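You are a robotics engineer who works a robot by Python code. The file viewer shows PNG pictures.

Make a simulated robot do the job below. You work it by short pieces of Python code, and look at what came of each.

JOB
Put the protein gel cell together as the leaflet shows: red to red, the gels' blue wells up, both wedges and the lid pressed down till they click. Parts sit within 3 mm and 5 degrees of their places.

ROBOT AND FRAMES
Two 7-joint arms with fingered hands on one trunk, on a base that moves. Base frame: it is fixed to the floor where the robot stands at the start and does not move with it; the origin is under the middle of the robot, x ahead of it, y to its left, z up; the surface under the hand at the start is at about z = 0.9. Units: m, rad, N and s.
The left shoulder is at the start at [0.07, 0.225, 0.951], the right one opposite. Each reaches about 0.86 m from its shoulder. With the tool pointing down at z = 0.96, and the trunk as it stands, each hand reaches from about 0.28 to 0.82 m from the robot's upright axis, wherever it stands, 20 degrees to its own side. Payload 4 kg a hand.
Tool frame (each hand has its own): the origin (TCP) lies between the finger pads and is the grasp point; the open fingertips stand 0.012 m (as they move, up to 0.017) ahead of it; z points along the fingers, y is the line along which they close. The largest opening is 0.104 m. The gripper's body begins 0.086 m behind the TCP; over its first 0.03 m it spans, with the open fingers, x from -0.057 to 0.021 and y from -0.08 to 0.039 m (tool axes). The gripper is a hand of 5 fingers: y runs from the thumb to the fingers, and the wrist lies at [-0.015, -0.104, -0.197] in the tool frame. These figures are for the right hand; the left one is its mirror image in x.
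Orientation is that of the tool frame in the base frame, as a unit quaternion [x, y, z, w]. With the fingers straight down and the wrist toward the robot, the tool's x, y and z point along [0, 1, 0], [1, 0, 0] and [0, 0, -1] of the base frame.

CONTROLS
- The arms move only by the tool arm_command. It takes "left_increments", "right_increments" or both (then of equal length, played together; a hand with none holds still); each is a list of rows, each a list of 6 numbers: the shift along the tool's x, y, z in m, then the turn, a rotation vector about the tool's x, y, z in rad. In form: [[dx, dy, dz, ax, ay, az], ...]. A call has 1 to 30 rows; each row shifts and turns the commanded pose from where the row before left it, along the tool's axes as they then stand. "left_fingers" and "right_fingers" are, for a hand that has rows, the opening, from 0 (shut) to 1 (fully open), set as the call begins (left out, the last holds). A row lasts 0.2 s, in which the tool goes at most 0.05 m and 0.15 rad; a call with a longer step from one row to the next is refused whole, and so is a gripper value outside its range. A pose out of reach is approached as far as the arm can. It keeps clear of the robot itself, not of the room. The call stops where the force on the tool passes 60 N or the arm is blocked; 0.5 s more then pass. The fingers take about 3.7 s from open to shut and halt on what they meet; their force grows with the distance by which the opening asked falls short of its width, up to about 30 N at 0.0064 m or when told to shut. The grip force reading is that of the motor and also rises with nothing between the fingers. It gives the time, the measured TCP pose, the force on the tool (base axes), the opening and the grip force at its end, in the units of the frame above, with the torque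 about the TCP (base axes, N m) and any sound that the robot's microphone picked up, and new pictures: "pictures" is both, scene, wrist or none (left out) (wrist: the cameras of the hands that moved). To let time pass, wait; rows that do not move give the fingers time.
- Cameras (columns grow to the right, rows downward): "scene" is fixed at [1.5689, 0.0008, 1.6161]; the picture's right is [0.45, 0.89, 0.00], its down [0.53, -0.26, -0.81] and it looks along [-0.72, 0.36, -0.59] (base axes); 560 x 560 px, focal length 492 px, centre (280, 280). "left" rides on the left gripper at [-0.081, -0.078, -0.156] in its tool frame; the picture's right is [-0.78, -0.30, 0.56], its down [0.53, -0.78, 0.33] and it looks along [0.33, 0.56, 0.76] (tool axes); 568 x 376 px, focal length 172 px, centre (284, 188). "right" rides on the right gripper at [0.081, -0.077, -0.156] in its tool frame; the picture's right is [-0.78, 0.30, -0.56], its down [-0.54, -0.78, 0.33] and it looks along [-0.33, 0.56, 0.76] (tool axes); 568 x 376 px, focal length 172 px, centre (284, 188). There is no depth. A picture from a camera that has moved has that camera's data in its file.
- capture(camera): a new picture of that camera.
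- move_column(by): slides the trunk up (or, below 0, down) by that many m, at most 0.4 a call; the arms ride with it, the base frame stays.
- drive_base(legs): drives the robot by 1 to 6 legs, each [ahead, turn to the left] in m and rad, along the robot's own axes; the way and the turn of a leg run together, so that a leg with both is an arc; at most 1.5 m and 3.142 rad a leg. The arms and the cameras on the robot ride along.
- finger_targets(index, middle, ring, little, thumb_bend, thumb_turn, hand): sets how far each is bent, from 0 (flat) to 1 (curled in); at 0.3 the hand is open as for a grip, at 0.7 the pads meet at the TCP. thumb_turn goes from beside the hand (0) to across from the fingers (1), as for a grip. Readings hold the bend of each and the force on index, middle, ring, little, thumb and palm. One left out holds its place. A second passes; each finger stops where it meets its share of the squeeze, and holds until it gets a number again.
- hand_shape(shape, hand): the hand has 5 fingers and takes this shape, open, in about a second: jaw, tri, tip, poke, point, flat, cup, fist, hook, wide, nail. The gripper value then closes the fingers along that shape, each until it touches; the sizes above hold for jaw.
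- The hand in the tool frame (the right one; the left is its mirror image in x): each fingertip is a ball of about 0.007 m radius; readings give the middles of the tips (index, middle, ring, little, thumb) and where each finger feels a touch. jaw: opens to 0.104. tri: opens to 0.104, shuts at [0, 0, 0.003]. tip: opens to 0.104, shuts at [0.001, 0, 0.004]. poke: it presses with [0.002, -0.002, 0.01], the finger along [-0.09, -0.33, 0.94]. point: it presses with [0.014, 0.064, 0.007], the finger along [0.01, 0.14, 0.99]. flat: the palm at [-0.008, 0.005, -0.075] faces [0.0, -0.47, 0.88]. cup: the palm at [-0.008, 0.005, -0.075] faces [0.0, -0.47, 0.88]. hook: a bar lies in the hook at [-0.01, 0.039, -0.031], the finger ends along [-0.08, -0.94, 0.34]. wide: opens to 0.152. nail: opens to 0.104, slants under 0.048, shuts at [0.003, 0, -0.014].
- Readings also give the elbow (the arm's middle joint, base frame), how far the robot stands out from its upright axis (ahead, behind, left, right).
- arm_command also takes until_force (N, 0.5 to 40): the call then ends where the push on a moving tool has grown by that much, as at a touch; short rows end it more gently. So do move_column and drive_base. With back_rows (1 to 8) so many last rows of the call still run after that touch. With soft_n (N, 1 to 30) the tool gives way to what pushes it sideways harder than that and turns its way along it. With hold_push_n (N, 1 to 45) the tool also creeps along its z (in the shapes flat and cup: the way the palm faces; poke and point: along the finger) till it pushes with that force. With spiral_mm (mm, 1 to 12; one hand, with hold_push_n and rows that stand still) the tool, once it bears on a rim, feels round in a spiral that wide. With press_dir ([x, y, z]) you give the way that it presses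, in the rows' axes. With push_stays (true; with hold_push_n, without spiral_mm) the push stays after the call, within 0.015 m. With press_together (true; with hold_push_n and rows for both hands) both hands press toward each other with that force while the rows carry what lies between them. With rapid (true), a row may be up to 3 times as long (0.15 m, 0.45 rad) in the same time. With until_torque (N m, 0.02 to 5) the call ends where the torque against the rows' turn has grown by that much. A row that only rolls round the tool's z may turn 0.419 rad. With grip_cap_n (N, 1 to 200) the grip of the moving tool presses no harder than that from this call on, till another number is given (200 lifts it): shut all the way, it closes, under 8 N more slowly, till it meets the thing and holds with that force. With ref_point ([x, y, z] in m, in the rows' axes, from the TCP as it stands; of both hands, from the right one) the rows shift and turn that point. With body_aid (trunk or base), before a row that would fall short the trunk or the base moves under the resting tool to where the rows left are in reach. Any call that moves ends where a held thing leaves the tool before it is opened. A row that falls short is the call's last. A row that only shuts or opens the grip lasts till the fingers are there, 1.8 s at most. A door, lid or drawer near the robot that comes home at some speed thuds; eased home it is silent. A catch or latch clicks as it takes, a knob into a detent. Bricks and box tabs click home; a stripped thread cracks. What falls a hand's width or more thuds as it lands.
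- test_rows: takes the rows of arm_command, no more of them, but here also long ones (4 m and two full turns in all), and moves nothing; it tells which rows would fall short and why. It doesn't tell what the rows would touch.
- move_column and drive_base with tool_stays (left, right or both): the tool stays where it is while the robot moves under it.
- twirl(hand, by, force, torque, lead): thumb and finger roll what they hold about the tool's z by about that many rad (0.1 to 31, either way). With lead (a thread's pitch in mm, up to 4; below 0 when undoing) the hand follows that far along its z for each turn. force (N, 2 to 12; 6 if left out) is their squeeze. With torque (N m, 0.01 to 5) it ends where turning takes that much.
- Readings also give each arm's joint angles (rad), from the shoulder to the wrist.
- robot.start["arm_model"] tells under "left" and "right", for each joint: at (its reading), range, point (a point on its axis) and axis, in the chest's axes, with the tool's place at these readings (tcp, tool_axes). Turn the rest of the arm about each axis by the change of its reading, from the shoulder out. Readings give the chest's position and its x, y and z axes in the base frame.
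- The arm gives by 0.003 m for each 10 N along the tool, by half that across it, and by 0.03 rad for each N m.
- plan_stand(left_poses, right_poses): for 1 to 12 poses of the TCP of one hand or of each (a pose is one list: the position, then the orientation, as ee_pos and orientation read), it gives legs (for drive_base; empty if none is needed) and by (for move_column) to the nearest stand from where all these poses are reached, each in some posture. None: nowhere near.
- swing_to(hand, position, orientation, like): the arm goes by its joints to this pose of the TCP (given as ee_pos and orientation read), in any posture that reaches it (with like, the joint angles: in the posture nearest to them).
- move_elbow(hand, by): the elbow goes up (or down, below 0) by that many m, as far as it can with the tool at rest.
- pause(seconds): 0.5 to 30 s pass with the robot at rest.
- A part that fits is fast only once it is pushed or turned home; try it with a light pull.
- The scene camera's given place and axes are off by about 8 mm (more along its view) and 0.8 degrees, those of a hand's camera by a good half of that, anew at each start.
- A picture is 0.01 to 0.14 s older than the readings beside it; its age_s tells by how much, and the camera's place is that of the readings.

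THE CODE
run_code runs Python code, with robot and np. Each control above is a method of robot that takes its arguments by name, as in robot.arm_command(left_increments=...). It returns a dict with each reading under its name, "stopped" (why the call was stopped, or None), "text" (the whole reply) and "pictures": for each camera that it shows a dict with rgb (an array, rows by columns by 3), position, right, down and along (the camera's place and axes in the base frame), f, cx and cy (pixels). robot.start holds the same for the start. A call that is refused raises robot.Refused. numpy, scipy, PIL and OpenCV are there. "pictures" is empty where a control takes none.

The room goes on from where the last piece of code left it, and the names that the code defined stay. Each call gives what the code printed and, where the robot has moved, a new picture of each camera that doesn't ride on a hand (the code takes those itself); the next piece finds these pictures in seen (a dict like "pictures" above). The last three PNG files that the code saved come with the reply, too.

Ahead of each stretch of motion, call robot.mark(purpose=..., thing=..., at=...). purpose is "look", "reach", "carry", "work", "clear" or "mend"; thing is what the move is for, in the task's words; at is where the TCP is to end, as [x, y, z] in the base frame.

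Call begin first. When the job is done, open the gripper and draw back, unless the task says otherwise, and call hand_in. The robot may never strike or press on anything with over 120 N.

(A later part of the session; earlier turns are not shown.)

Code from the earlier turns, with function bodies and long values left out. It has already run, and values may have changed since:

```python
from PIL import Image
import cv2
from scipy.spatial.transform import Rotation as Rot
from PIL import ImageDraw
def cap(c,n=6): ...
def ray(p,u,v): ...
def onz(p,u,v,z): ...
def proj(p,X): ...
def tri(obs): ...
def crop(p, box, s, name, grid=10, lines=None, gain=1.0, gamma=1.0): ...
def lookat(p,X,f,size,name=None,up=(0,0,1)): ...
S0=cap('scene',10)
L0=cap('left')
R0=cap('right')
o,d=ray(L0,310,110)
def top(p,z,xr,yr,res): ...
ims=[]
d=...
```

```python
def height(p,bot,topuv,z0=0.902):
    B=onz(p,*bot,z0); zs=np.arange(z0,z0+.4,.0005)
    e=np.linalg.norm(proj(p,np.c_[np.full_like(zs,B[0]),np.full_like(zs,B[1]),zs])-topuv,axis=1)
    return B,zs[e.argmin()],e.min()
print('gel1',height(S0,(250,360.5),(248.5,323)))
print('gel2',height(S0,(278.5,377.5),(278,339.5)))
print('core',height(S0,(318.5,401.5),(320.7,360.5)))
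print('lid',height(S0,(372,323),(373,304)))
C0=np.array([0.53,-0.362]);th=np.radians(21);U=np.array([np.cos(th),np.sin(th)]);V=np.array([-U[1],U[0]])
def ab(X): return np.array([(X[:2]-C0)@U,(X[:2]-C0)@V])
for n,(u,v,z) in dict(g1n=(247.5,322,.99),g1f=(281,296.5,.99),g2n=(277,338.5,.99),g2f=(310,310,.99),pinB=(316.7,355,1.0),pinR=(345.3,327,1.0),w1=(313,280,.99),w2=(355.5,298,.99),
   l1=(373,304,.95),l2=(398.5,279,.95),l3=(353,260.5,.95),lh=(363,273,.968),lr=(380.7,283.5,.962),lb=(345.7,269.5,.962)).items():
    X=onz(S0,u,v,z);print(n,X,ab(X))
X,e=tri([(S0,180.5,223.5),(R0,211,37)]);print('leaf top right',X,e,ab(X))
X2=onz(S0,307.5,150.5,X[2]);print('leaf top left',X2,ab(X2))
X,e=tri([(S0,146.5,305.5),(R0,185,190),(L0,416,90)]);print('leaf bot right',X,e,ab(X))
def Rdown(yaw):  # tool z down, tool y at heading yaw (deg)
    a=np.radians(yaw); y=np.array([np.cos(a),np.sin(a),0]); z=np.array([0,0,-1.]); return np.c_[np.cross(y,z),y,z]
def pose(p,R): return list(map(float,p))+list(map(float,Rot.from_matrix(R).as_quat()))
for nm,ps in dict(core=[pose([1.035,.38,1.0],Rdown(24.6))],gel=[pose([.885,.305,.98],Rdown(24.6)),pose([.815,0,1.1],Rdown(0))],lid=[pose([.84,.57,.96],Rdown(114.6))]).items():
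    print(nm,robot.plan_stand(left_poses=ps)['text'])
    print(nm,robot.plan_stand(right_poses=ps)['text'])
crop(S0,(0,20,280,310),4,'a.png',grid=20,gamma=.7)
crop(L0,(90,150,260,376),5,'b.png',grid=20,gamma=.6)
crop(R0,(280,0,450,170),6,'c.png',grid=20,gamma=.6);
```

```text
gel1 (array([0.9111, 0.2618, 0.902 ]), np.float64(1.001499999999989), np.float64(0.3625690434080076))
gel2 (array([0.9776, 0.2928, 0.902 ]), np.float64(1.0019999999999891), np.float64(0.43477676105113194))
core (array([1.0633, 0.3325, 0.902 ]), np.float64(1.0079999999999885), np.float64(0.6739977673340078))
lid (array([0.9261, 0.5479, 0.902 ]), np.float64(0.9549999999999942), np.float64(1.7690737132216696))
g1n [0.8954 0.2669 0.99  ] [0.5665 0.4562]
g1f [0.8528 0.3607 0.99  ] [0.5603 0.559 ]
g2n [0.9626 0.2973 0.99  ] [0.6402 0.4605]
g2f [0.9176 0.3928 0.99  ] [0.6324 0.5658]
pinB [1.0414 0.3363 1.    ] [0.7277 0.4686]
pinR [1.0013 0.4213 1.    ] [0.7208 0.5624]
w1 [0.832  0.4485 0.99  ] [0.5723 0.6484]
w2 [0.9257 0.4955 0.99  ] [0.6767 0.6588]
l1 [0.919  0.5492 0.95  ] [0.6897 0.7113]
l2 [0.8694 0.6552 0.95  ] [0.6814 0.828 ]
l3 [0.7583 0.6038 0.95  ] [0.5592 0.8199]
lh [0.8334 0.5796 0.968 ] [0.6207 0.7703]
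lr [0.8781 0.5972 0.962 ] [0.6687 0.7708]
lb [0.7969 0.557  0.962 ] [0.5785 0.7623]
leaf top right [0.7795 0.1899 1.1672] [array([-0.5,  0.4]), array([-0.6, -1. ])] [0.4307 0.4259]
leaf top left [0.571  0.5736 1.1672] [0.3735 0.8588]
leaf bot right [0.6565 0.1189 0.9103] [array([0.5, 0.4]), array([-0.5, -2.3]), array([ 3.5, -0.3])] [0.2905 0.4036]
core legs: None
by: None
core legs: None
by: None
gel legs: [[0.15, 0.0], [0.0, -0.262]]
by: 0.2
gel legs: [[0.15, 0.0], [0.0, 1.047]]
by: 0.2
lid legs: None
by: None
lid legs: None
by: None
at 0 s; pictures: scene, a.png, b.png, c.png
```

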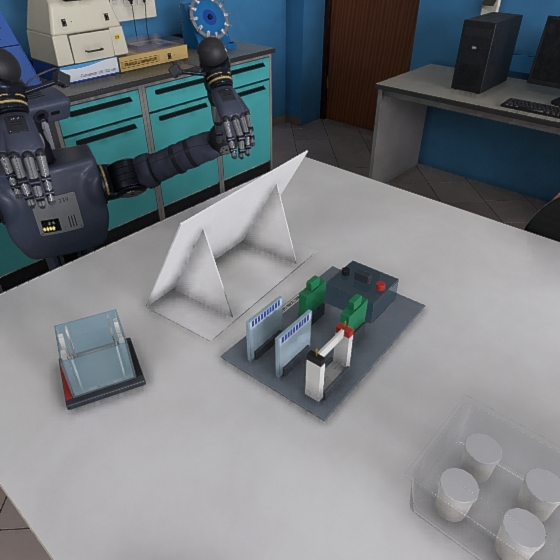

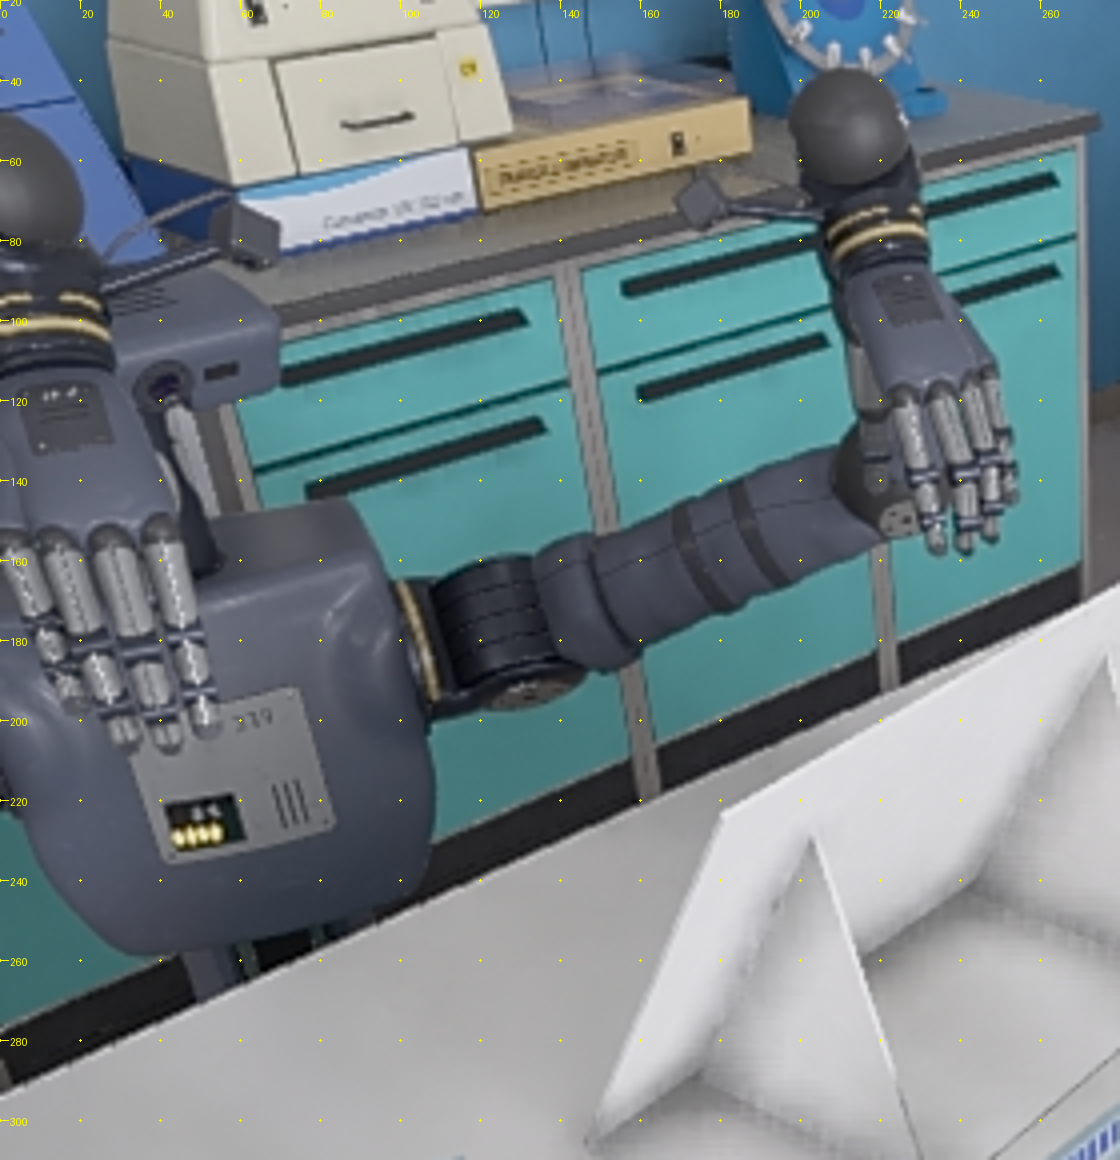

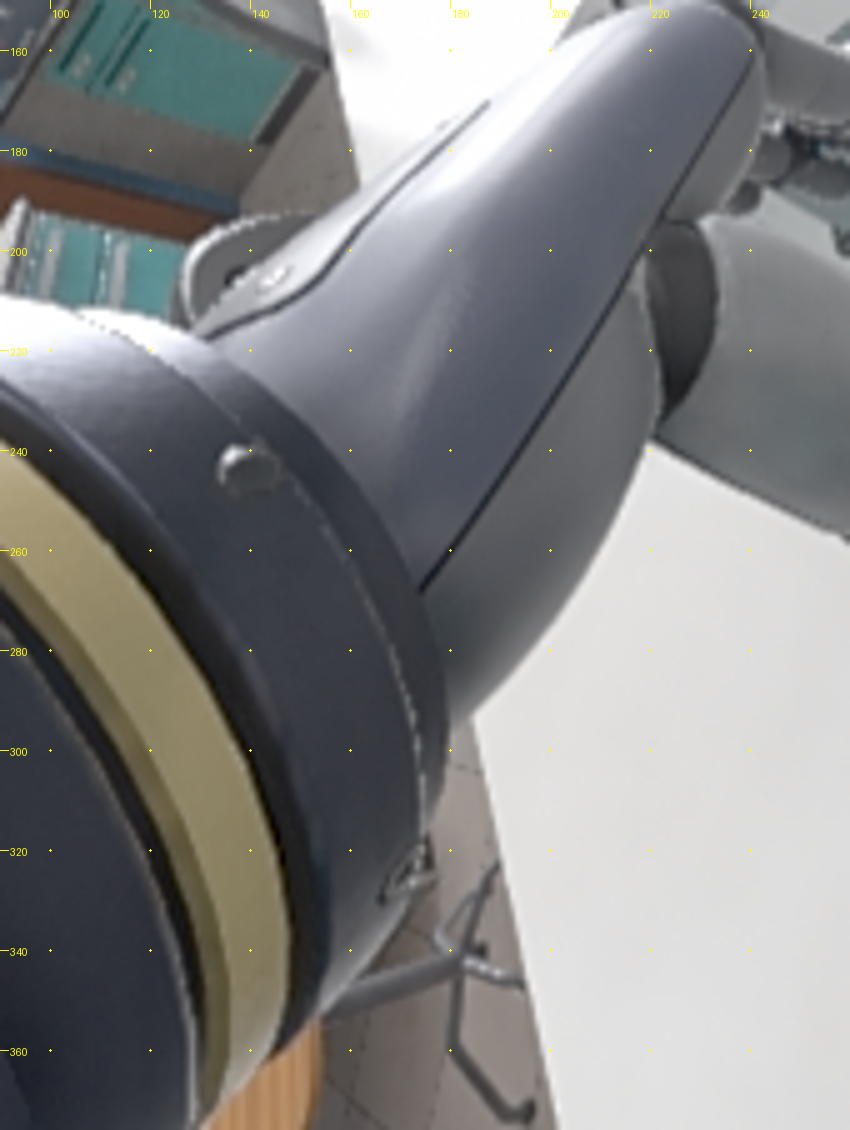

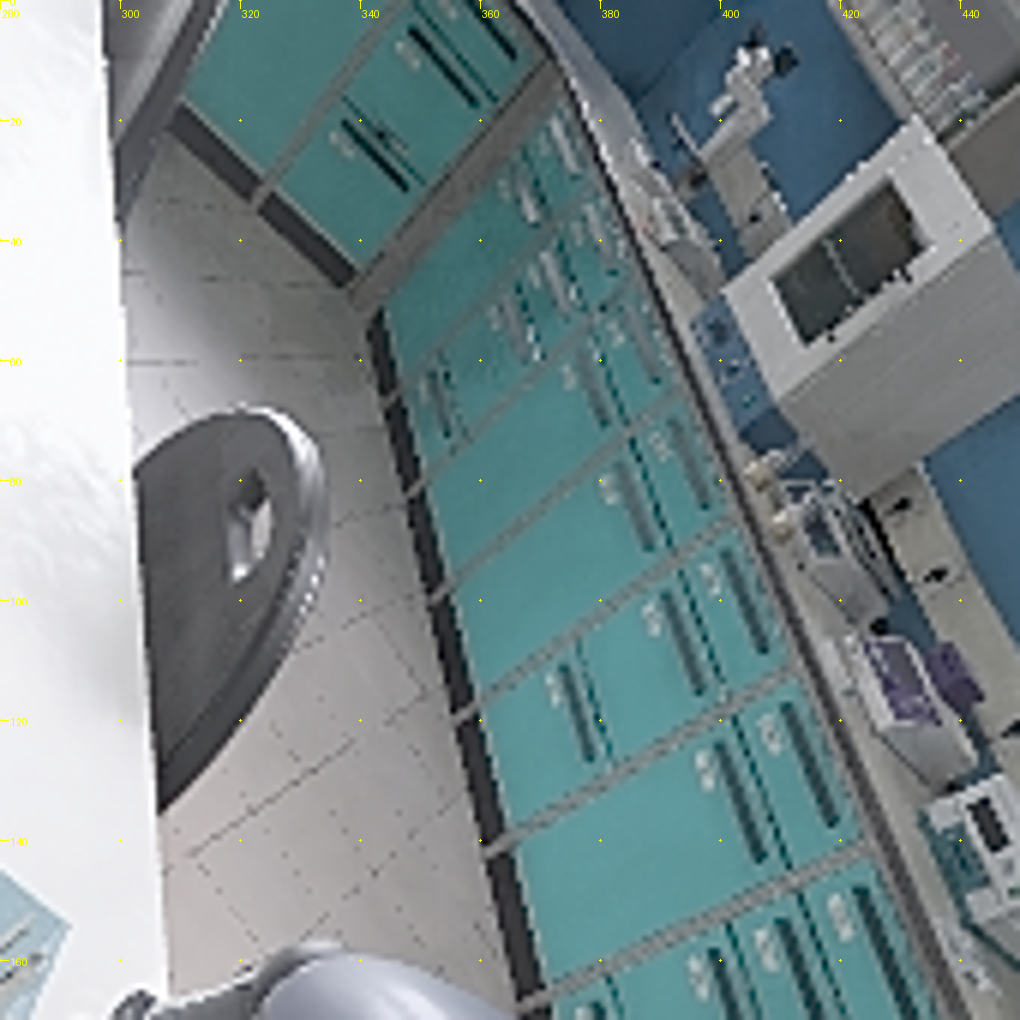

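```python
import time
def ps_(hand,ps):
    r=robot.plan_stand(**{hand+'_poses':ps}); legs=r.get('legs')
    if legs is None: return None
    x,y,h=-0.002,0.001,0.002
    for d,t in legs:
        if abs(t)<1e-6: x+=d*np.cos(h);y+=d*np.sin(h)
        else: x+=d/t*(np.sin(h+t)-np.sin(h));y-=d/t*(np.cos(h+t)-np.cos(h));h+=t
    return legs,r['by'],'ab',ab(np.array([x,y])).round(3),'head',round(np.degrees(h))
t=time.time()
for hand in ['left','right']:
  for nm,p in dict(core=[1.021,.379,1.0],wedge2=[.93,.495,.98],lid=[.835,.58,.96]).items():
    for yaw in [24.6,114.6,204.6,-65.4]:
        print(hand,nm,yaw,ps_(hand,[pose(p,Rdown(yaw))]),round(time.time()-t))
        if time.time()-t>150: break
```

```text
left core 24.6 None 1
left core 114.6 ([[0.0, -0.464], [1.0062, 0.0], [0.0, 0.464]], 0.2, 'ab', array([ 0.314, -0.212]), 'head', 0) 1
left core 204.6 None 2
left core -65.4 None 2
left wedge2 24.6 ([[0.15, 0.0], [0.0, -0.524]], 0.2, 'ab', array([-0.226,  0.476]), 'head', -30) 3
left wedge2 114.6 None 4
left wedge2 204.6 None 5
left wedge2 -65.4 None 5
left lid 24.6 ([[0.0, 1.107], [0.1677, 0.0], [0.0, -1.63]], 0.2, 'ab', array([-0.243,  0.643]), 'head', -30) 6
left lid 114.6 None 7
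left lid 204.6 None 7
left lid -65.4 None 8
right core 24.6 None 9
right core 114.6 None 10
right core 204.6 None 11
right core -65.4 None 11
right wedge2 24.6 ([[0.0, 1.107], [0.1677, 0.0], [0.0, 0.464]], 0.2, 'ab', array([-0.243,  0.643]), 'head', 90) 12
right wedge2 114.6 None 13
right wedge2 204.6 None 14
right wedge2 -65.4 ([[0.0, 1.25], [1.1859, 0.0], [0.0, -1.25]], 0.2, 'ab', array([0.384, 1.448]), 'head', 0) 15
right lid 24.6 ([[0.0, 1.107], [0.1677, 0.0], [0.0, 0.464]], 0.2, 'ab', array([-0.243,  0.643]), 'head', 90) 16
right lid 114.6 None 16
right lid 204.6 ([[0.0, 1.211], [1.2816, 0.0], [0.0, -0.949]], 0.2, 'ab', array([0.483, 1.489]), 'head', 15) 17
right lid -65.4 ([[0.0, 1.311], [1.1643, 0.0], [0.0, -1.311]], 0.2, 'ab', array([0.314, 1.474]), 'head', 0) 18
at 0 s; pictures: scene
```

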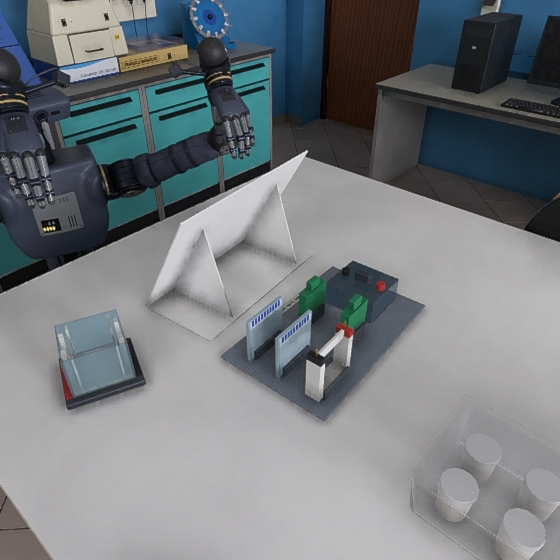

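```python
AM=robot.start['arm_model']
def rotm(ax,a): return Rot.from_rotvec(np.array(ax,float)/np.linalg.norm(ax)*a).as_matrix()
def fk(hand,q):
    m=AM[hand];R=np.eye(3);t=np.zeros(3);pts=[];axs=[]
    for i in range(7):
        p=np.array(m['point'][i]);a=np.array(m['axis'][i]);pts.append(R@p+t);axs.append(R@a)
        Ri=rotm(a,q[i]-m['at'][i]); t=t+R@(p-Ri@p);R=R@Ri
    return R@np.array(m['tcp'])+t,R@np.array(m['tool_axes']).T,np.array(pts),np.array(axs)
for h in ['left','right']:
    for x in fk(h,np.zeros(7)): print(x)
def W(a,b,z): 
    p=C0+a*U+b*V; return np.array([p[0],p[1],z])
t=time.time()
for a in [0.3,0.45,0.6,0.75]:
    for b in [0.7,0.75,0.8,0.85]:
        print(a,b,'L',ps_('left',[pose(W(a,b,1.05),Rdown(111))]),'R',ps_('right',[pose(W(a,b,1.05),Rdown(111))]))
print(time.time()-t)
```

```text
[ 0.0347  0.2099 -0.8603]
[[ 0.      0.7987 -0.6017]
 [ 1.      0.      0.0001]
 [ 0.0001 -0.6017 -0.7987]]
[[ 0.0698  0.1548  0.0001]
 [ 0.0698  0.2248  0.0001]
 [ 0.0698  0.2248 -0.0989]
 [ 0.0899  0.2249 -0.3299]
 [ 0.0699  0.2249 -0.4291]
 [ 0.07    0.2249 -0.6399]
 [ 0.07    0.2249 -0.6949]]
[[ 0.     -1.     -0.0002]
 [ 1.     -0.0001  0.0003]
 [-0.0002 -0.0002  1.    ]
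 [-0.0001 -1.     -0.0002]
 [-0.0001 -0.0002  1.    ]
 [-0.     -1.     -0.0001]
 [-0.0001 -0.0001  1.    ]]
[ 0.0348 -0.2101 -0.8605]
[[-0.0001  0.7988 -0.6016]
 [ 1.      0.0002  0.0001]
 [ 0.0002 -0.6016 -0.7988]]
[[ 0.0698 -0.1552  0.    ]
 [ 0.0698 -0.2252 -0.    ]
 [ 0.0699 -0.2252 -0.0991]
 [ 0.0899 -0.2251 -0.3301]
 [ 0.07   -0.2251 -0.4293]
 [ 0.0701 -0.2251 -0.6401]
 [ 0.0701 -0.225  -0.6951]]
[[ 0.     -1.     -0.0002]
 [-1.      0.0001 -0.0001]
 [ 0.0001  0.0002 -1.    ]
 [ 0.0001 -1.     -0.0002]
 [ 0.0001  0.0002 -1.    ]
 [ 0.0001 -1.     -0.0002]
 [ 0.0002  0.0001 -1.    ]]
0.3 0.7 L ([[0.075, 0.0]], 0.1, 'ab', array([-0.297,  0.503]), 'head', 0) R ([[0.0, 1.107], [0.1677, 0.0], [0.0, -0.583]], 0.2, 'ab', array([-0.243,  0.643]), 'head', 30)
0.3 0.75 L ([[0.075, 0.0]], 0.1, 'ab', array([-0.297,  0.503]), 'head', 0) R ([[0.0, 1.107], [0.1677, 0.0], [0.0, -0.583]], 0.2, 'ab', array([-0.243,  0.643]), 'head', 30)
0.3 0.8 L ([], 0.2, 'ab', array([-0.367,  0.53 ]), 'head', 0) R ([[0.0, 0.785], [0.1061, 0.0], [0.0, 0.262]], 0.1, 'ab', array([-0.27 ,  0.573]), 'head', 60)
0.3 0.85 L ([[0.0, 0.785], [0.1061, 0.0], [0.0, -0.785]], 0.0, 'ab', array([-0.27 ,  0.573]), 'head', 0) R ([[0.0, -1.571], [-0.3, 0.0], [0.0, 2.094]], 0.2, 'ab', array([-0.26,  0.81]), 'head', 30)
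0.45 0.7 L ([[0.15, 0.0], [0.0, -0.262]], 0.1, 'ab', array([-0.226,  0.476]), 'head', -15) R ([[0.0, 1.107], [0.1677, 0.0], [0.0, -0.059]], 0.3, 'ab', array([-0.243,  0.643]), 'head', 60)
0.45 0.75 L ([[0.15, 0.0], [0.0, -0.262]], 0.1, 'ab', array([-0.226,  0.476]), 'head', -15) R ([[0.0, 1.107], [0.1677, 0.0], [0.0, 0.464]], 0.1, 'ab', array([-0.243,  0.643]), 'head', 90)
0.45 0.8 L ([[0.15, 0.0]], 0.3, 'ab', array([-0.226,  0.476]), 'head', 0) R ([[0.0, 1.107], [0.1677, 0.0], [0.0, 0.464]], 0.1, 'ab', array([-0.243,  0.643]), 'head', 90)
0.45 0.85 L ([[0.15, 0.0], [0.0, -0.262]], 0.2, 'ab', array([-0.226,  0.476]), 'head', -15) R ([[0.0, -1.571], [-0.375, 0.0], [0.0, 2.618]], 0.2, 'ab', array([-0.233,  0.88 ]), 'head', 60)
0.6 0.7 L ([[0.15, 0.0], [0.0, -0.524]], 0.3, 'ab', array([-0.226,  0.476]), 'head', -30) R None
0.6 0.75 L ([[0.15, 0.0], [0.0, -0.524]], 0.3, 'ab', array([-0.226,  0.476]), 'head', -30) R None
0.6 0.8 L ([[0.15, 0.0], [0.0, -0.524]], 0.3, 'ab', array([-0.226,  0.476]), 'head', -30) R None
0.6 0.85 L ([[0.0, 1.107], [0.1677, 0.0], [0.0, -1.63]], 0.3, 'ab', array([-0.243,  0.643]), 'head', -30) R ([[0.0, 1.25], [1.1859, 0.0], [0.0, -1.25]], 0.3, 'ab', array([0.384, 1.448]), 'head', 0)
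0.75 0.7 L None R None
0.75 0.75 L None R None
0.75 0.8 L None R None
0.75 0.85 L None R None
18.19306182861328
at 0 s; pictures: scene
```

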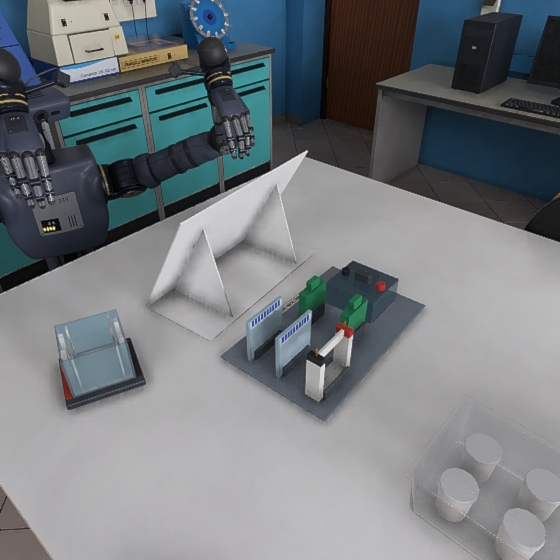

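```python
t=time.time()
for a in [0.72,0.8,0.9,1.0,1.1]:
    for b in [0.4,0.5,0.56,0.62,0.66]:
        yaw=21+np.degrees(np.arctan2(b+.2,a-.35))
        r=ps_('left',[pose(W(a,b,1.0),Rdown(yaw))]); r2=ps_('right',[pose(W(a,b,1.0),Rdown(yaw))])
        print(a,b,'L',r and r[1:],'R',r2 and r2[1:])
print(time.time()-t)
```

```text
0.72 0.4 L (0.0, 'ab', array([ 0.244, -0.185]), 'head', 0) R (0.2, 'ab', array([ 0.341, -0.141]), 'head', 90)
0.72 0.5 L (0.2, 'ab', array([ 0.173, -0.159]), 'head', 0) R None
0.72 0.56 L (0.2, 'ab', array([ 0.244, -0.185]), 'head', 0) R None
0.72 0.62 L None R None
0.72 0.66 L None R None
0.8 0.4 L (0.2, 'ab', array([ 0.173, -0.159]), 'head', 0) R (0.2, 'ab', array([ 0.341, -0.141]), 'head', 90)
0.8 0.5 L (0.2, 'ab', array([ 0.383, -0.239]), 'head', 0) R None
0.8 0.56 L (0.2, 'ab', array([ 0.314, -0.212]), 'head', 0) R None
0.8 0.62 L None R None
0.8 0.66 L None R None
0.9 0.4 L (0.2, 'ab', array([ 0.314, -0.212]), 'head', 0) R (0.2, 'ab', array([ 0.341, -0.141]), 'head', 90)
0.9 0.5 L (0.2, 'ab', array([ 0.383, -0.239]), 'head', 0) R None
0.9 0.56 L None R None
0.9 0.62 L None R None
0.9 0.66 L None R None
1.0 0.4 L (0.2, 'ab', array([ 0.383, -0.239]), 'head', 0) R (0.2, 'ab', array([ 0.341, -0.141]), 'head', 90)
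1.0 0.5 L None R None
1.0 0.56 L None R None
1.0 0.62 L None R None
1.0 0.66 L None R None
1.1 0.4 L None R None
1.1 0.5 L None R None
1.1 0.56 L None R None
1.1 0.62 L None R None
1.1 0.66 L None R None
36.48710560798645
at 0 s; pictures: scene
```

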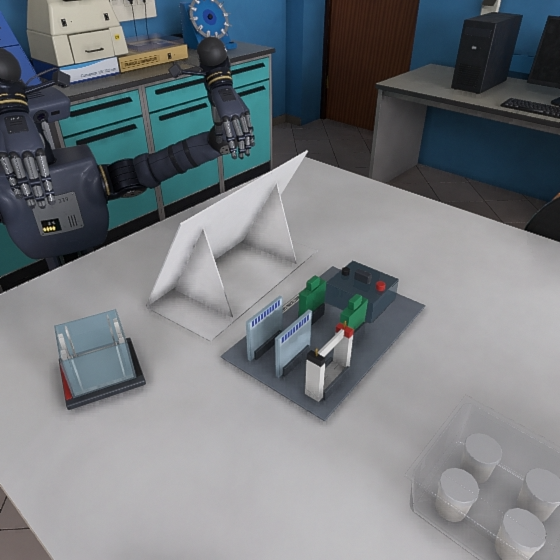

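```python
def Rx(a):c,s=np.cos(a),np.sin(a);return np.array([[1,0,0],[0,c,-s],[0,s,c]])
def Ry(a):c,s=np.cos(a),np.sin(a);return np.array([[c,0,s],[0,1,0],[-s,0,c]])
def Rz(a):c,s=np.cos(a),np.sin(a);return np.array([[c,-s,0],[s,c,0],[0,0,1]])
RT0=np.array([[0,.7987,-.6017],[1,0,0],[0,-.6017,-.7987]]);LIM=np.array(AM['left']['range'])
E0=np.array([.02,0,-.33]);F0=np.array([-.02,0,-.31])
q4s=np.linspace(0.125,2.513,600);d4=np.array([np.linalg.norm(E0+Ry(-q)@F0) for q in q4s])
def wrap(a):return (a+np.pi)%(2*np.pi)-np.pi
def ik(hand,p,R,chest,Rc,branch=-1,n=72):
    s=1 if hand=='left' else -1
    Sh=np.array([.07,s*.225,0]);Rl=Rc.T@R;w=Rc.T@(p-chest)+Rl@np.array([s*.015,-.104,-.197])-Sh
    D=np.linalg.norm(w)
    if D>d4[0] or D<d4[-1]: return []
    q4=np.interp(D,d4[::-1],q4s[::-1]);w0=E0+Ry(-q4)@F0;w0/=np.linalg.norm(w0);wn=w/D
    e0=E0-w0*(E0@w0);e0/=np.linalg.norm(e0)
    dn=np.array([0,0,-1.])+wn*wn[2];dn/=np.linalg.norm(dn);ou=s*np.cross(wn,dn)
    out=[]
    for ph in np.linspace(-np.pi,np.pi,n,endpoint=False):
        e=np.cos(ph)*dn+np.sin(ph)*ou
        R3=np.c_[wn,e,np.cross(wn,e)]@np.c_[w0,e0,np.cross(w0,e0)].T
        b=np.arcsin(np.clip(-R3[1,2],-1,1));a=np.arctan2(R3[0,2],R3[2,2]);c=np.arctan2(R3[1,0],R3[1,1])
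        M=(R3@Ry(-q4)).T@Rl@RT0.T
        B=np.arccos(np.clip(M[2,2],-1,1));A=np.arctan2(M[1,2],M[0,2]);Cc=np.arctan2(M[2,1],-M[2,0])
        if branch>0:A,B,Cc=A+np.pi,-B,Cc+np.pi
        for (a_,b_,c_) in [(a,b,c),(a+np.pi,np.pi-b,c+np.pi)]:
            q=wrap(np.array([-a_,s*b_,s*c_,q4,s*A,-B,s*Cc]))
            m=np.minimum(q-LIM[:,0],LIM[:,1]-q)
            if m.min()>0: out.append(dict(q=q,ph=np.degrees(ph),m=m.min(),S=chest+Rc@Sh,E=chest+Rc@(Sh+R3@E0),W=chest+Rc@(Sh+w),D=D))
    return out
st=robot.start
for h,b in [('left',-1),('right',1)]:
    so=ik(h,np.array(st[h+'_ee_pos']),Rot.from_quat(st[h+'_orientation']).as_matrix(),np.array([0,0,.95]),np.eye(3),b)
    o=min(so,key=lambda o:np.linalg.norm(o['q']-st[h+'_joint angles']));print(h,o['q'],o['ph'])
LA=np.array([0.7795,0.1899,1.167]);LB=np.array([0.571,0.5736,1.167]);LC=np.array([.65,.119,.905])
LP=np.vstack([np.linspace(LA,LB,45),np.linspace(LA,LC,30)])
def segd(P,a,b):
    t=np.clip((P-a)@(b-a)/((b-a)@(b-a)),0,1);return np.linalg.norm(P-a-t[:,None]*(b-a),axis=1).min()
def RT(yaw,tilt=0,pitch=0): return Rdown(yaw)@Ry(np.radians(tilt))@Rx(np.radians(pitch))
LOS=np.linspace(S0['position'],[.815,-.008,1.0],80)
def report(hand,name,p,R,a,b,h,z,branch=-1):
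    so=ik(hand,np.array(p),R,W(a,b,z),Rz(th+np.radians(h)),branch,36)
    so=[o for o in so if -10<=o['ph']<=150]
    if not so: print(f'{name:10s} --');return
    s=f"{name:10s} D={so[0]['D']:.3f} "
    for ph in (0,30,60,90,120):
        c=[o for o in so if abs(o['ph']-ph)<1]
        if not c: s+=f'|{ph}: ------------- ';continue
        o=max(c,key=lambda o:o['m'])
        s+=f"|{ph}: m{o['m']:.2f} L{100*min(segd(LP,o['S'],o['E']),segd(LP,o['E'],o['W'])):2.0f} V{100*min(segd(LOS,o['S'],o['E']),segd(LOS,o['E'],o['W'])):2.0f} "
    print(s)
TK=np.array([.815,-.008,0])
tasks=dict(core=([1.021,.379,1.0],RT(24.6)),gel1=([.885,.308,.99],RT(204.6)),gel2=([.95,.34,.99],RT(204.6)),gel2b=([.95,.34,.99],RT(24.6)),w1=([.835,.445,.99],RT(204.6)),w1b=([.835,.445,.99],RT(24.6)),w2b=([.93,.49,.99],RT(24.6)),
 lid=([.835,.578,.96],RT(114.6)),t180hi=(TK+[0,0,1.12],RT(180)),t180=(TK+[0,0,1.01],RT(180)),t0hi=(TK+[0,0,1.12],RT(0)),t0=(TK+[0,0,1.01],RT(0)))
for hand,h,z in [('right',90,1.3),('right',105,1.3),('right',140,1.25),('left',0,1.25),('left',30,1.35),('left',80,1.35)]:
    print(hand,h,z)
    for k,(p,R) in tasks.items(): report(hand,k,p,R,.335,-.15,h,z)
print(ab(onz(R0,342,52,0)),ab(onz(R0,366,168,0)))
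```

```text
left [ 2.3476  1.0785 -1.2767  1.3815  1.5547 -1.9863  0.308 ] 49.99999999999999
right [ 2.3243 -0.0771 -1.3426  0.5299 -1.7051  1.775  -2.535 ] 95.0
right 90 1.3
core       D=0.587 |0: m0.28 L18 V 2 |30: m0.19 L20 V 3 |60: m0.22 L20 V 2 |90: m0.37 L20 V 1 |120: m0.41 L20 V 6 
gel1       D=0.621 |0: m0.17 L22 V 1 |30: m0.30 L24 V 1 |60: m0.47 L25 V 0 |90: m0.59 L25 V 2 |120: m0.17 L25 V 5 
gel2       --
gel2b      D=0.575 |0: m0.18 L11 V 2 |30: m0.08 L12 V 3 |60: m0.11 L12 V 1 |90: m0.28 L12 V 2 |120: m0.41 L12 V 7 
w1         --
w1b        --
w2b        --
lid        --
t180hi     D=0.293 |0: ------------- |30: m0.10 L27 V 1 |60: m0.19 L27 V 4 |90: m0.19 L27 V 1 |120: m0.19 L27 V10 
t180       D=0.307 |0: m0.02 L23 V 4 |30: m0.24 L23 V 2 |60: m0.24 L23 V 1 |90: m0.24 L23 V 4 |120: m0.23 L23 V 7 
t0hi       D=0.428 |0: ------------- |30: ------------- |60: ------------- |90: ------------- |120: m0.18 L26 V17 
t0         D=0.437 |0: ------------- |30: ------------- |60: ------------- |90: ------------- |120: m0.21 L21 V15 
right 105 1.3
core       D=0.536 |0: m0.19 L18 V 2 |30: m0.07 L20 V 3 |60: m0.11 L20 V 2 |90: m0.30 L20 V 2 |120: m0.27 L20 V 7 
gel1       D=0.573 |0: ------------- |30: m0.19 L24 V 2 |60: m0.46 L25 V 1 |90: m0.72 L25 V 2 |120: m0.21 L25 V 6 
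gel2       D=0.601 |0: ------------- |30: m0.16 L29 V 1 |60: m0.37 L31 V 1 |90: m0.58 L32 V 2 |120: m0.21 L32 V 5 
gel2b      D=0.520 |0: m0.09 L11 V 3 |30: ------------- |60: ------------- |90: m0.21 L12 V 3 |120: m0.30 L12 V 9 
w1         --
w1b        --
w2b        --
lid        --
t180hi     --
t180       D=0.250 |0: ------------- |30: m0.05 L23 V 1 |60: m0.05 L23 V 1 |90: m0.05 L23 V 2 |120: m0.05 L23 V 8 
t0hi       D=0.368 |0: ------------- |30: ------------- |60: ------------- |90: ------------- |120: m0.29 L26 V17 
t0         D=0.380 |0: ------------- |30: ------------- |60: ------------- |90: m0.02 L16 V 9 |120: m0.37 L19 V16 
right 140 1.25
core       D=0.472 |0: m0.11 L16 V 1 |30: ------------- |60: m0.05 L20 V 1 |90: m0.29 L20 V 3 |120: m0.51 L20 V10 
gel1       D=0.520 |0: ------------- |30: ------------- |60: m0.28 L25 V 0 |90: m0.51 L25 V 3 |120: m0.25 L25 V 9 
gel2       D=0.563 |0: ------------- |30: ------------- |60: m0.19 L30 V 1 |90: m0.46 L31 V 4 |120: m0.24 L31 V 8 
gel2b      D=0.436 |0: m0.00 L10 V 0 |30: ------------- |60: ------------- |90: m0.17 L12 V 4 |120: m0.53 L12 V11 
w1         --
w1b        D=0.561 |0: m0.14 L 5 V 8 |30: m0.03 L 7 V 7 |60: m0.07 L 7 V 8 |90: m0.25 L 7 V11 |120: m0.45 L 7 V14 
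w2b        D=0.586 |0: m0.31 L10 V 8 |30: m0.22 L14 V 7 |60: m0.26 L17 V 7 |90: m0.41 L17 V10 |120: m0.63 L17 V13 
lid        --
t180hi     --
t180       --
t0hi       D=0.238 |0: ------------- |30: ------------- |60: ------------- |90: ------------- |120: m0.01 L25 V18 
t0         --
left 0 1.25
core       D=0.501 |0: m0.18 L15 V 3 |30: m0.43 L 8 V 9 |60: m0.69 L 1 V15 |90: m0.64 L 5 V19 |120: m0.58 L11 V20 
gel1       D=0.500 |0: ------------- |30: ------------- |60: ------------- |90: ------------- |120: m0.04 L13 V19 
gel2       D=0.547 |0: ------------- |30: ------------- |60: ------------- |90: ------------- |120: m0.08 L14 V18 
gel2b      D=0.463 |0: m0.06 L10 V 2 |30: m0.36 L 5 V 8 |60: m0.42 L 1 V16 |90: m0.48 L 3 V20 |120: m0.52 L 7 V21 
w1         D=0.627 |0: ------------- |30: ------------- |60: ------------- |90: m0.08 L 8 V15 |120: m0.22 L11 V16 
w1b        D=0.585 |0: m0.22 L 4 V11 |30: m0.42 L 1 V14 |60: m0.54 L 1 V17 |90: m0.62 L 3 V19 |120: m0.22 L 5 V20 
w2b        D=0.613 |0: m0.42 L 8 V11 |30: m0.56 L 4 V13 |60: m0.69 L 1 V15 |90: m0.52 L 5 V17 |120: m0.22 L 8 V18 
lid        D=0.631 |0: m0.45 L 9 V11 |30: m0.45 L 7 V13 |60: m0.45 L 5 V14 |90: m0.45 L 5 V15 |120: m0.45 L 8 V16 
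t180hi     --
t180       --
t0hi       D=0.239 |0: ------------- |30: ------------- |60: ------------- |90: ------------- |120: ------------- 
t0         --
left 30 1.35
core       D=0.578 |0: m0.61 L 9 V11 |30: m0.78 L 5 V17 |60: m0.99 L 4 V24 |90: m0.99 L 8 V29 |120: m0.42 L12 V31 
gel1       D=0.591 |0: ------------- |30: ------------- |60: ------------- |90: m0.06 L 9 V26 |120: m0.11 L14 V28 
gel2       --
gel2b      D=0.529 |0: m0.46 L 5 V 9 |30: m0.68 L 1 V16 |60: m0.96 L 2 V25 |90: m1.19 L 5 V31 |120: m0.33 L 8 V33 
w1         --
w1b        D=0.624 |0: m0.56 L 2 V22 |30: m0.56 L 3 V24 |60: m0.56 L 3 V27 |90: m0.56 L 4 V30 |120: m0.18 L 5 V31 
w2b        --
lid        --
t180hi     --
t180       D=0.266 |0: ------------- |30: ------------- |60: ------------- |90: m0.03 L15 V10 |120: m0.08 L19 V10 
t0hi       --
t0         D=0.246 |0: ------------- |30: m0.03 L20 V22 |60: m0.03 L20 V23 |90: m0.03 L20 V23 |120: m0.03 L20 V23 
left 80 1.35
core       --
gel1       --
gel2       --
gel2b      --
w1         --
w1b        --
w2b        --
lid        --
t180hi     D=0.422 |0: ------------- |30: ------------- |60: ------------- |90: ------------- |120: ------------- 
t180       --
t0hi       D=0.368 |0: ------------- |30: m0.17 L25 V29 |60: m0.47 L25 V31 |90: m0.47 L25 V31 |120: m0.39 L25 V31 
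t0         D=0.393 |0: m0.01 L20 V20 |30: m0.36 L20 V23 |60: m0.57 L20 V23 |90: m0.57 L20 V23 |120: m0.30 L20 V23 
[ 4.9814 -2.2435] [ 1.6156 -2.1756]
at 0 s; pictures: none, as the robot has not moved
```

```python
robot.mark(purpose="reach",thing="electrode core",at=[1.021,0.379,1.0])
r=robot.move_column(by=0.35)
r=robot.drive_base(legs=[[0,-1.204]])
print(r['text']); last=r
def sv(p,name,s=2,gamma=1.0):
    im=Image.fromarray(np.clip(255*(np.asarray(p['rgb'])/255.)**gamma,0,255).astype('uint8')); im.resize((im.width*s,im.height*s),Image.BICUBIC).save(name)
L1=cap('left');R1=cap('right');S1=cap('scene')
sv(L1,'a.png');sv(R1,'b.png')
```

```text
time_s: 8.7
left_ee_pos: [0.558, -0.2496, 1.4936]
left_orientation: [0.982, 0.19, 0.0, 0.0]
left_force: [0.6, -0.4, -0.4]
left_moment: [0.01, 0.02, 0.04]
left_gripper_width: 0.1035
left_gripper_force: 0.0
left_shape: jaw
left_bend: [0.3, 0.3, 0.3, 0.3, 0.3, 0.97]
left_finger forces: [0.0, 0.0, 0.0, 0.0, 0.0, 0.0]
left_fingertips: [[-0.0058, 0.0572, 0.0035], [0.0107, 0.0594, 0.0033], [0.0279, 0.0594, 0.0001], [0.043, 0.0573, -0.0181], [-0.0005, -0.059, 0.0019]]
left_joint angles: [2.302, 1.072, -1.208, 1.384, 1.529, -2.009, 0.311]
left_elbow: [0.5405, 0.0086, 1.423]
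right_ee_pos: [0.2084, -0.5444, 1.5367]
right_orientation: [0.982, 0.19, 0.0, 0.0]
right_force: [0.0, 0.2, 0.3]
right_moment: [0.0, -0.01, 0.01]
right_gripper_width: 0.1036
right_gripper_force: 0.1
right_shape: jaw
right_bend: [0.3, 0.3, 0.3, 0.3, 0.3, 0.97]
right_finger forces: [0.0, 0.0, 0.0, 0.1, 0.0, 0.0]
right_fingertips: [[0.0058, 0.0589, 0.0029], [-0.011, 0.059, 0.0033], [-0.0282, 0.0584, -0.0005], [-0.0432, 0.0573, -0.0196], [0.0003, -0.0593, 0.002]]
right_joint angles: [2.323, -0.077, -1.332, 0.529, -1.717, 1.778, -2.539]
right_elbow: [-0.0537, -0.353, 1.5294]
trunk travel left (down, up): [-0.795, 0.145]
robot x, y, heading: [0.0008, 0.0004, -1.185]
stands out: [0.659, 0.27, 0.574, 0.308]
chest position: [-0.001, -0.0002, 1.301]
chest axes: [[0.3731, -0.9278, -0.0003], [0.9278, 0.3731, 0.0002], [-0.0001, -0.0003, 1.0]]
at 9 s; pictures: scene, a.png, b.png
```

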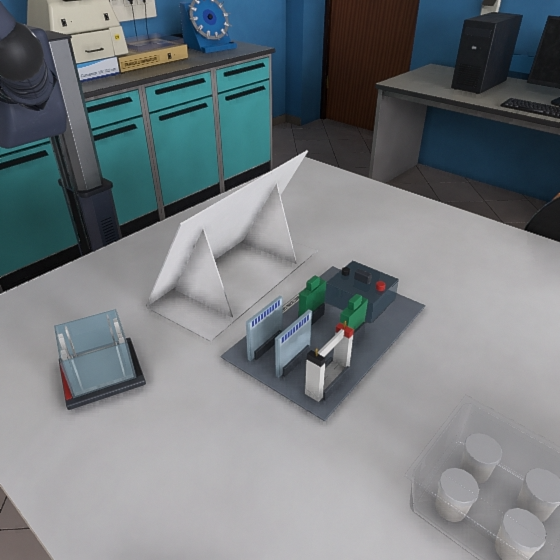

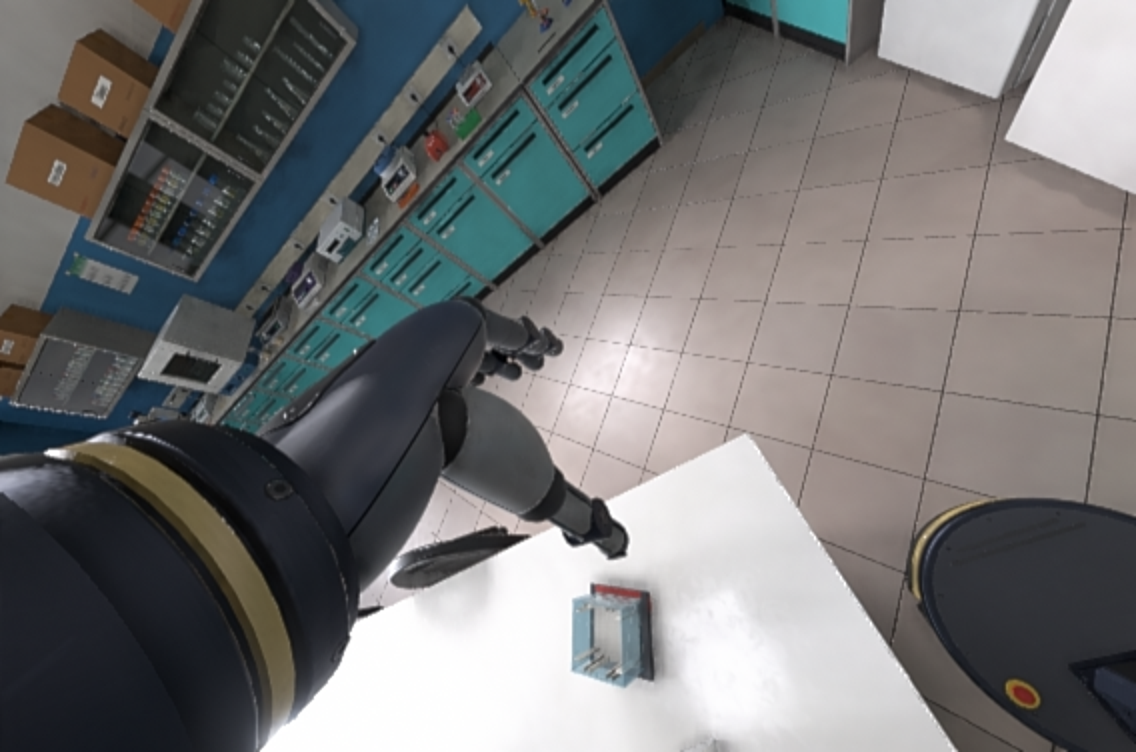

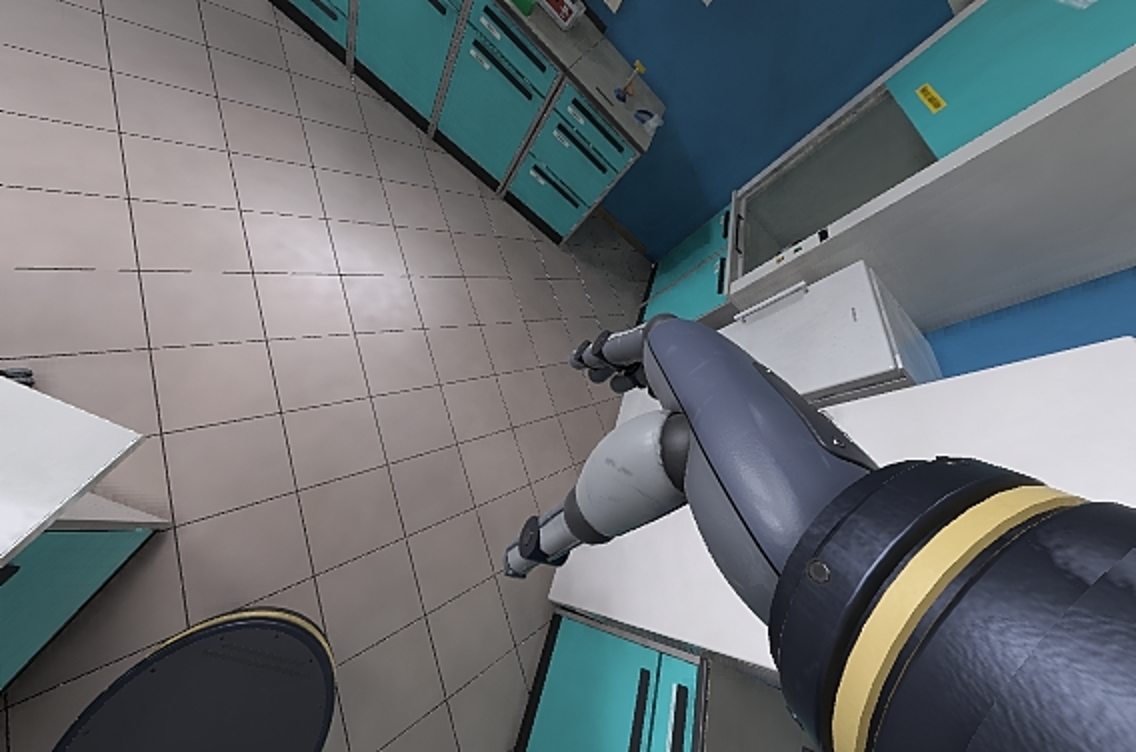

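```python
print('cab',ab(onz(R1,85,263,0)),ab(onz(R1,47,247,0)),ab(onz(R1,0,350,0)),'caster',ab(onz(R1,14,188,0.03)),'corner',ab(onz(R1,71,217.5,0.9)),ab(onz(L1,373,217,0.9)))
r=robot.drive_base(legs=[[0.70,0],[0.53,1.55]])
def where(r):
    x,y,h=r['robot x, y, heading'];print('base ab',ab(np.array([x,y])),'h',np.degrees(wrap(h-th)).round(1),'chest',r['chest position'],r['stopped'])
where(r); last=r
L2=cap('left');R2=cap('right');S2=cap('scene')
sv(L2,'a.png');sv(R2,'b.png')
```

```text
cab [0.068  0.1696] [0.2758 0.1579] [0.0774 0.5972] caster [ 0.6087 -0.0519] corner [-0.0067  0.0015] [ 0.0021 -0.0123]
base ab [ 0.0006 -0.5108] h 0.8 chest [0.7122, -0.8383, 1.3009] None
at 17 s; pictures: scene, a.png, b.png
```

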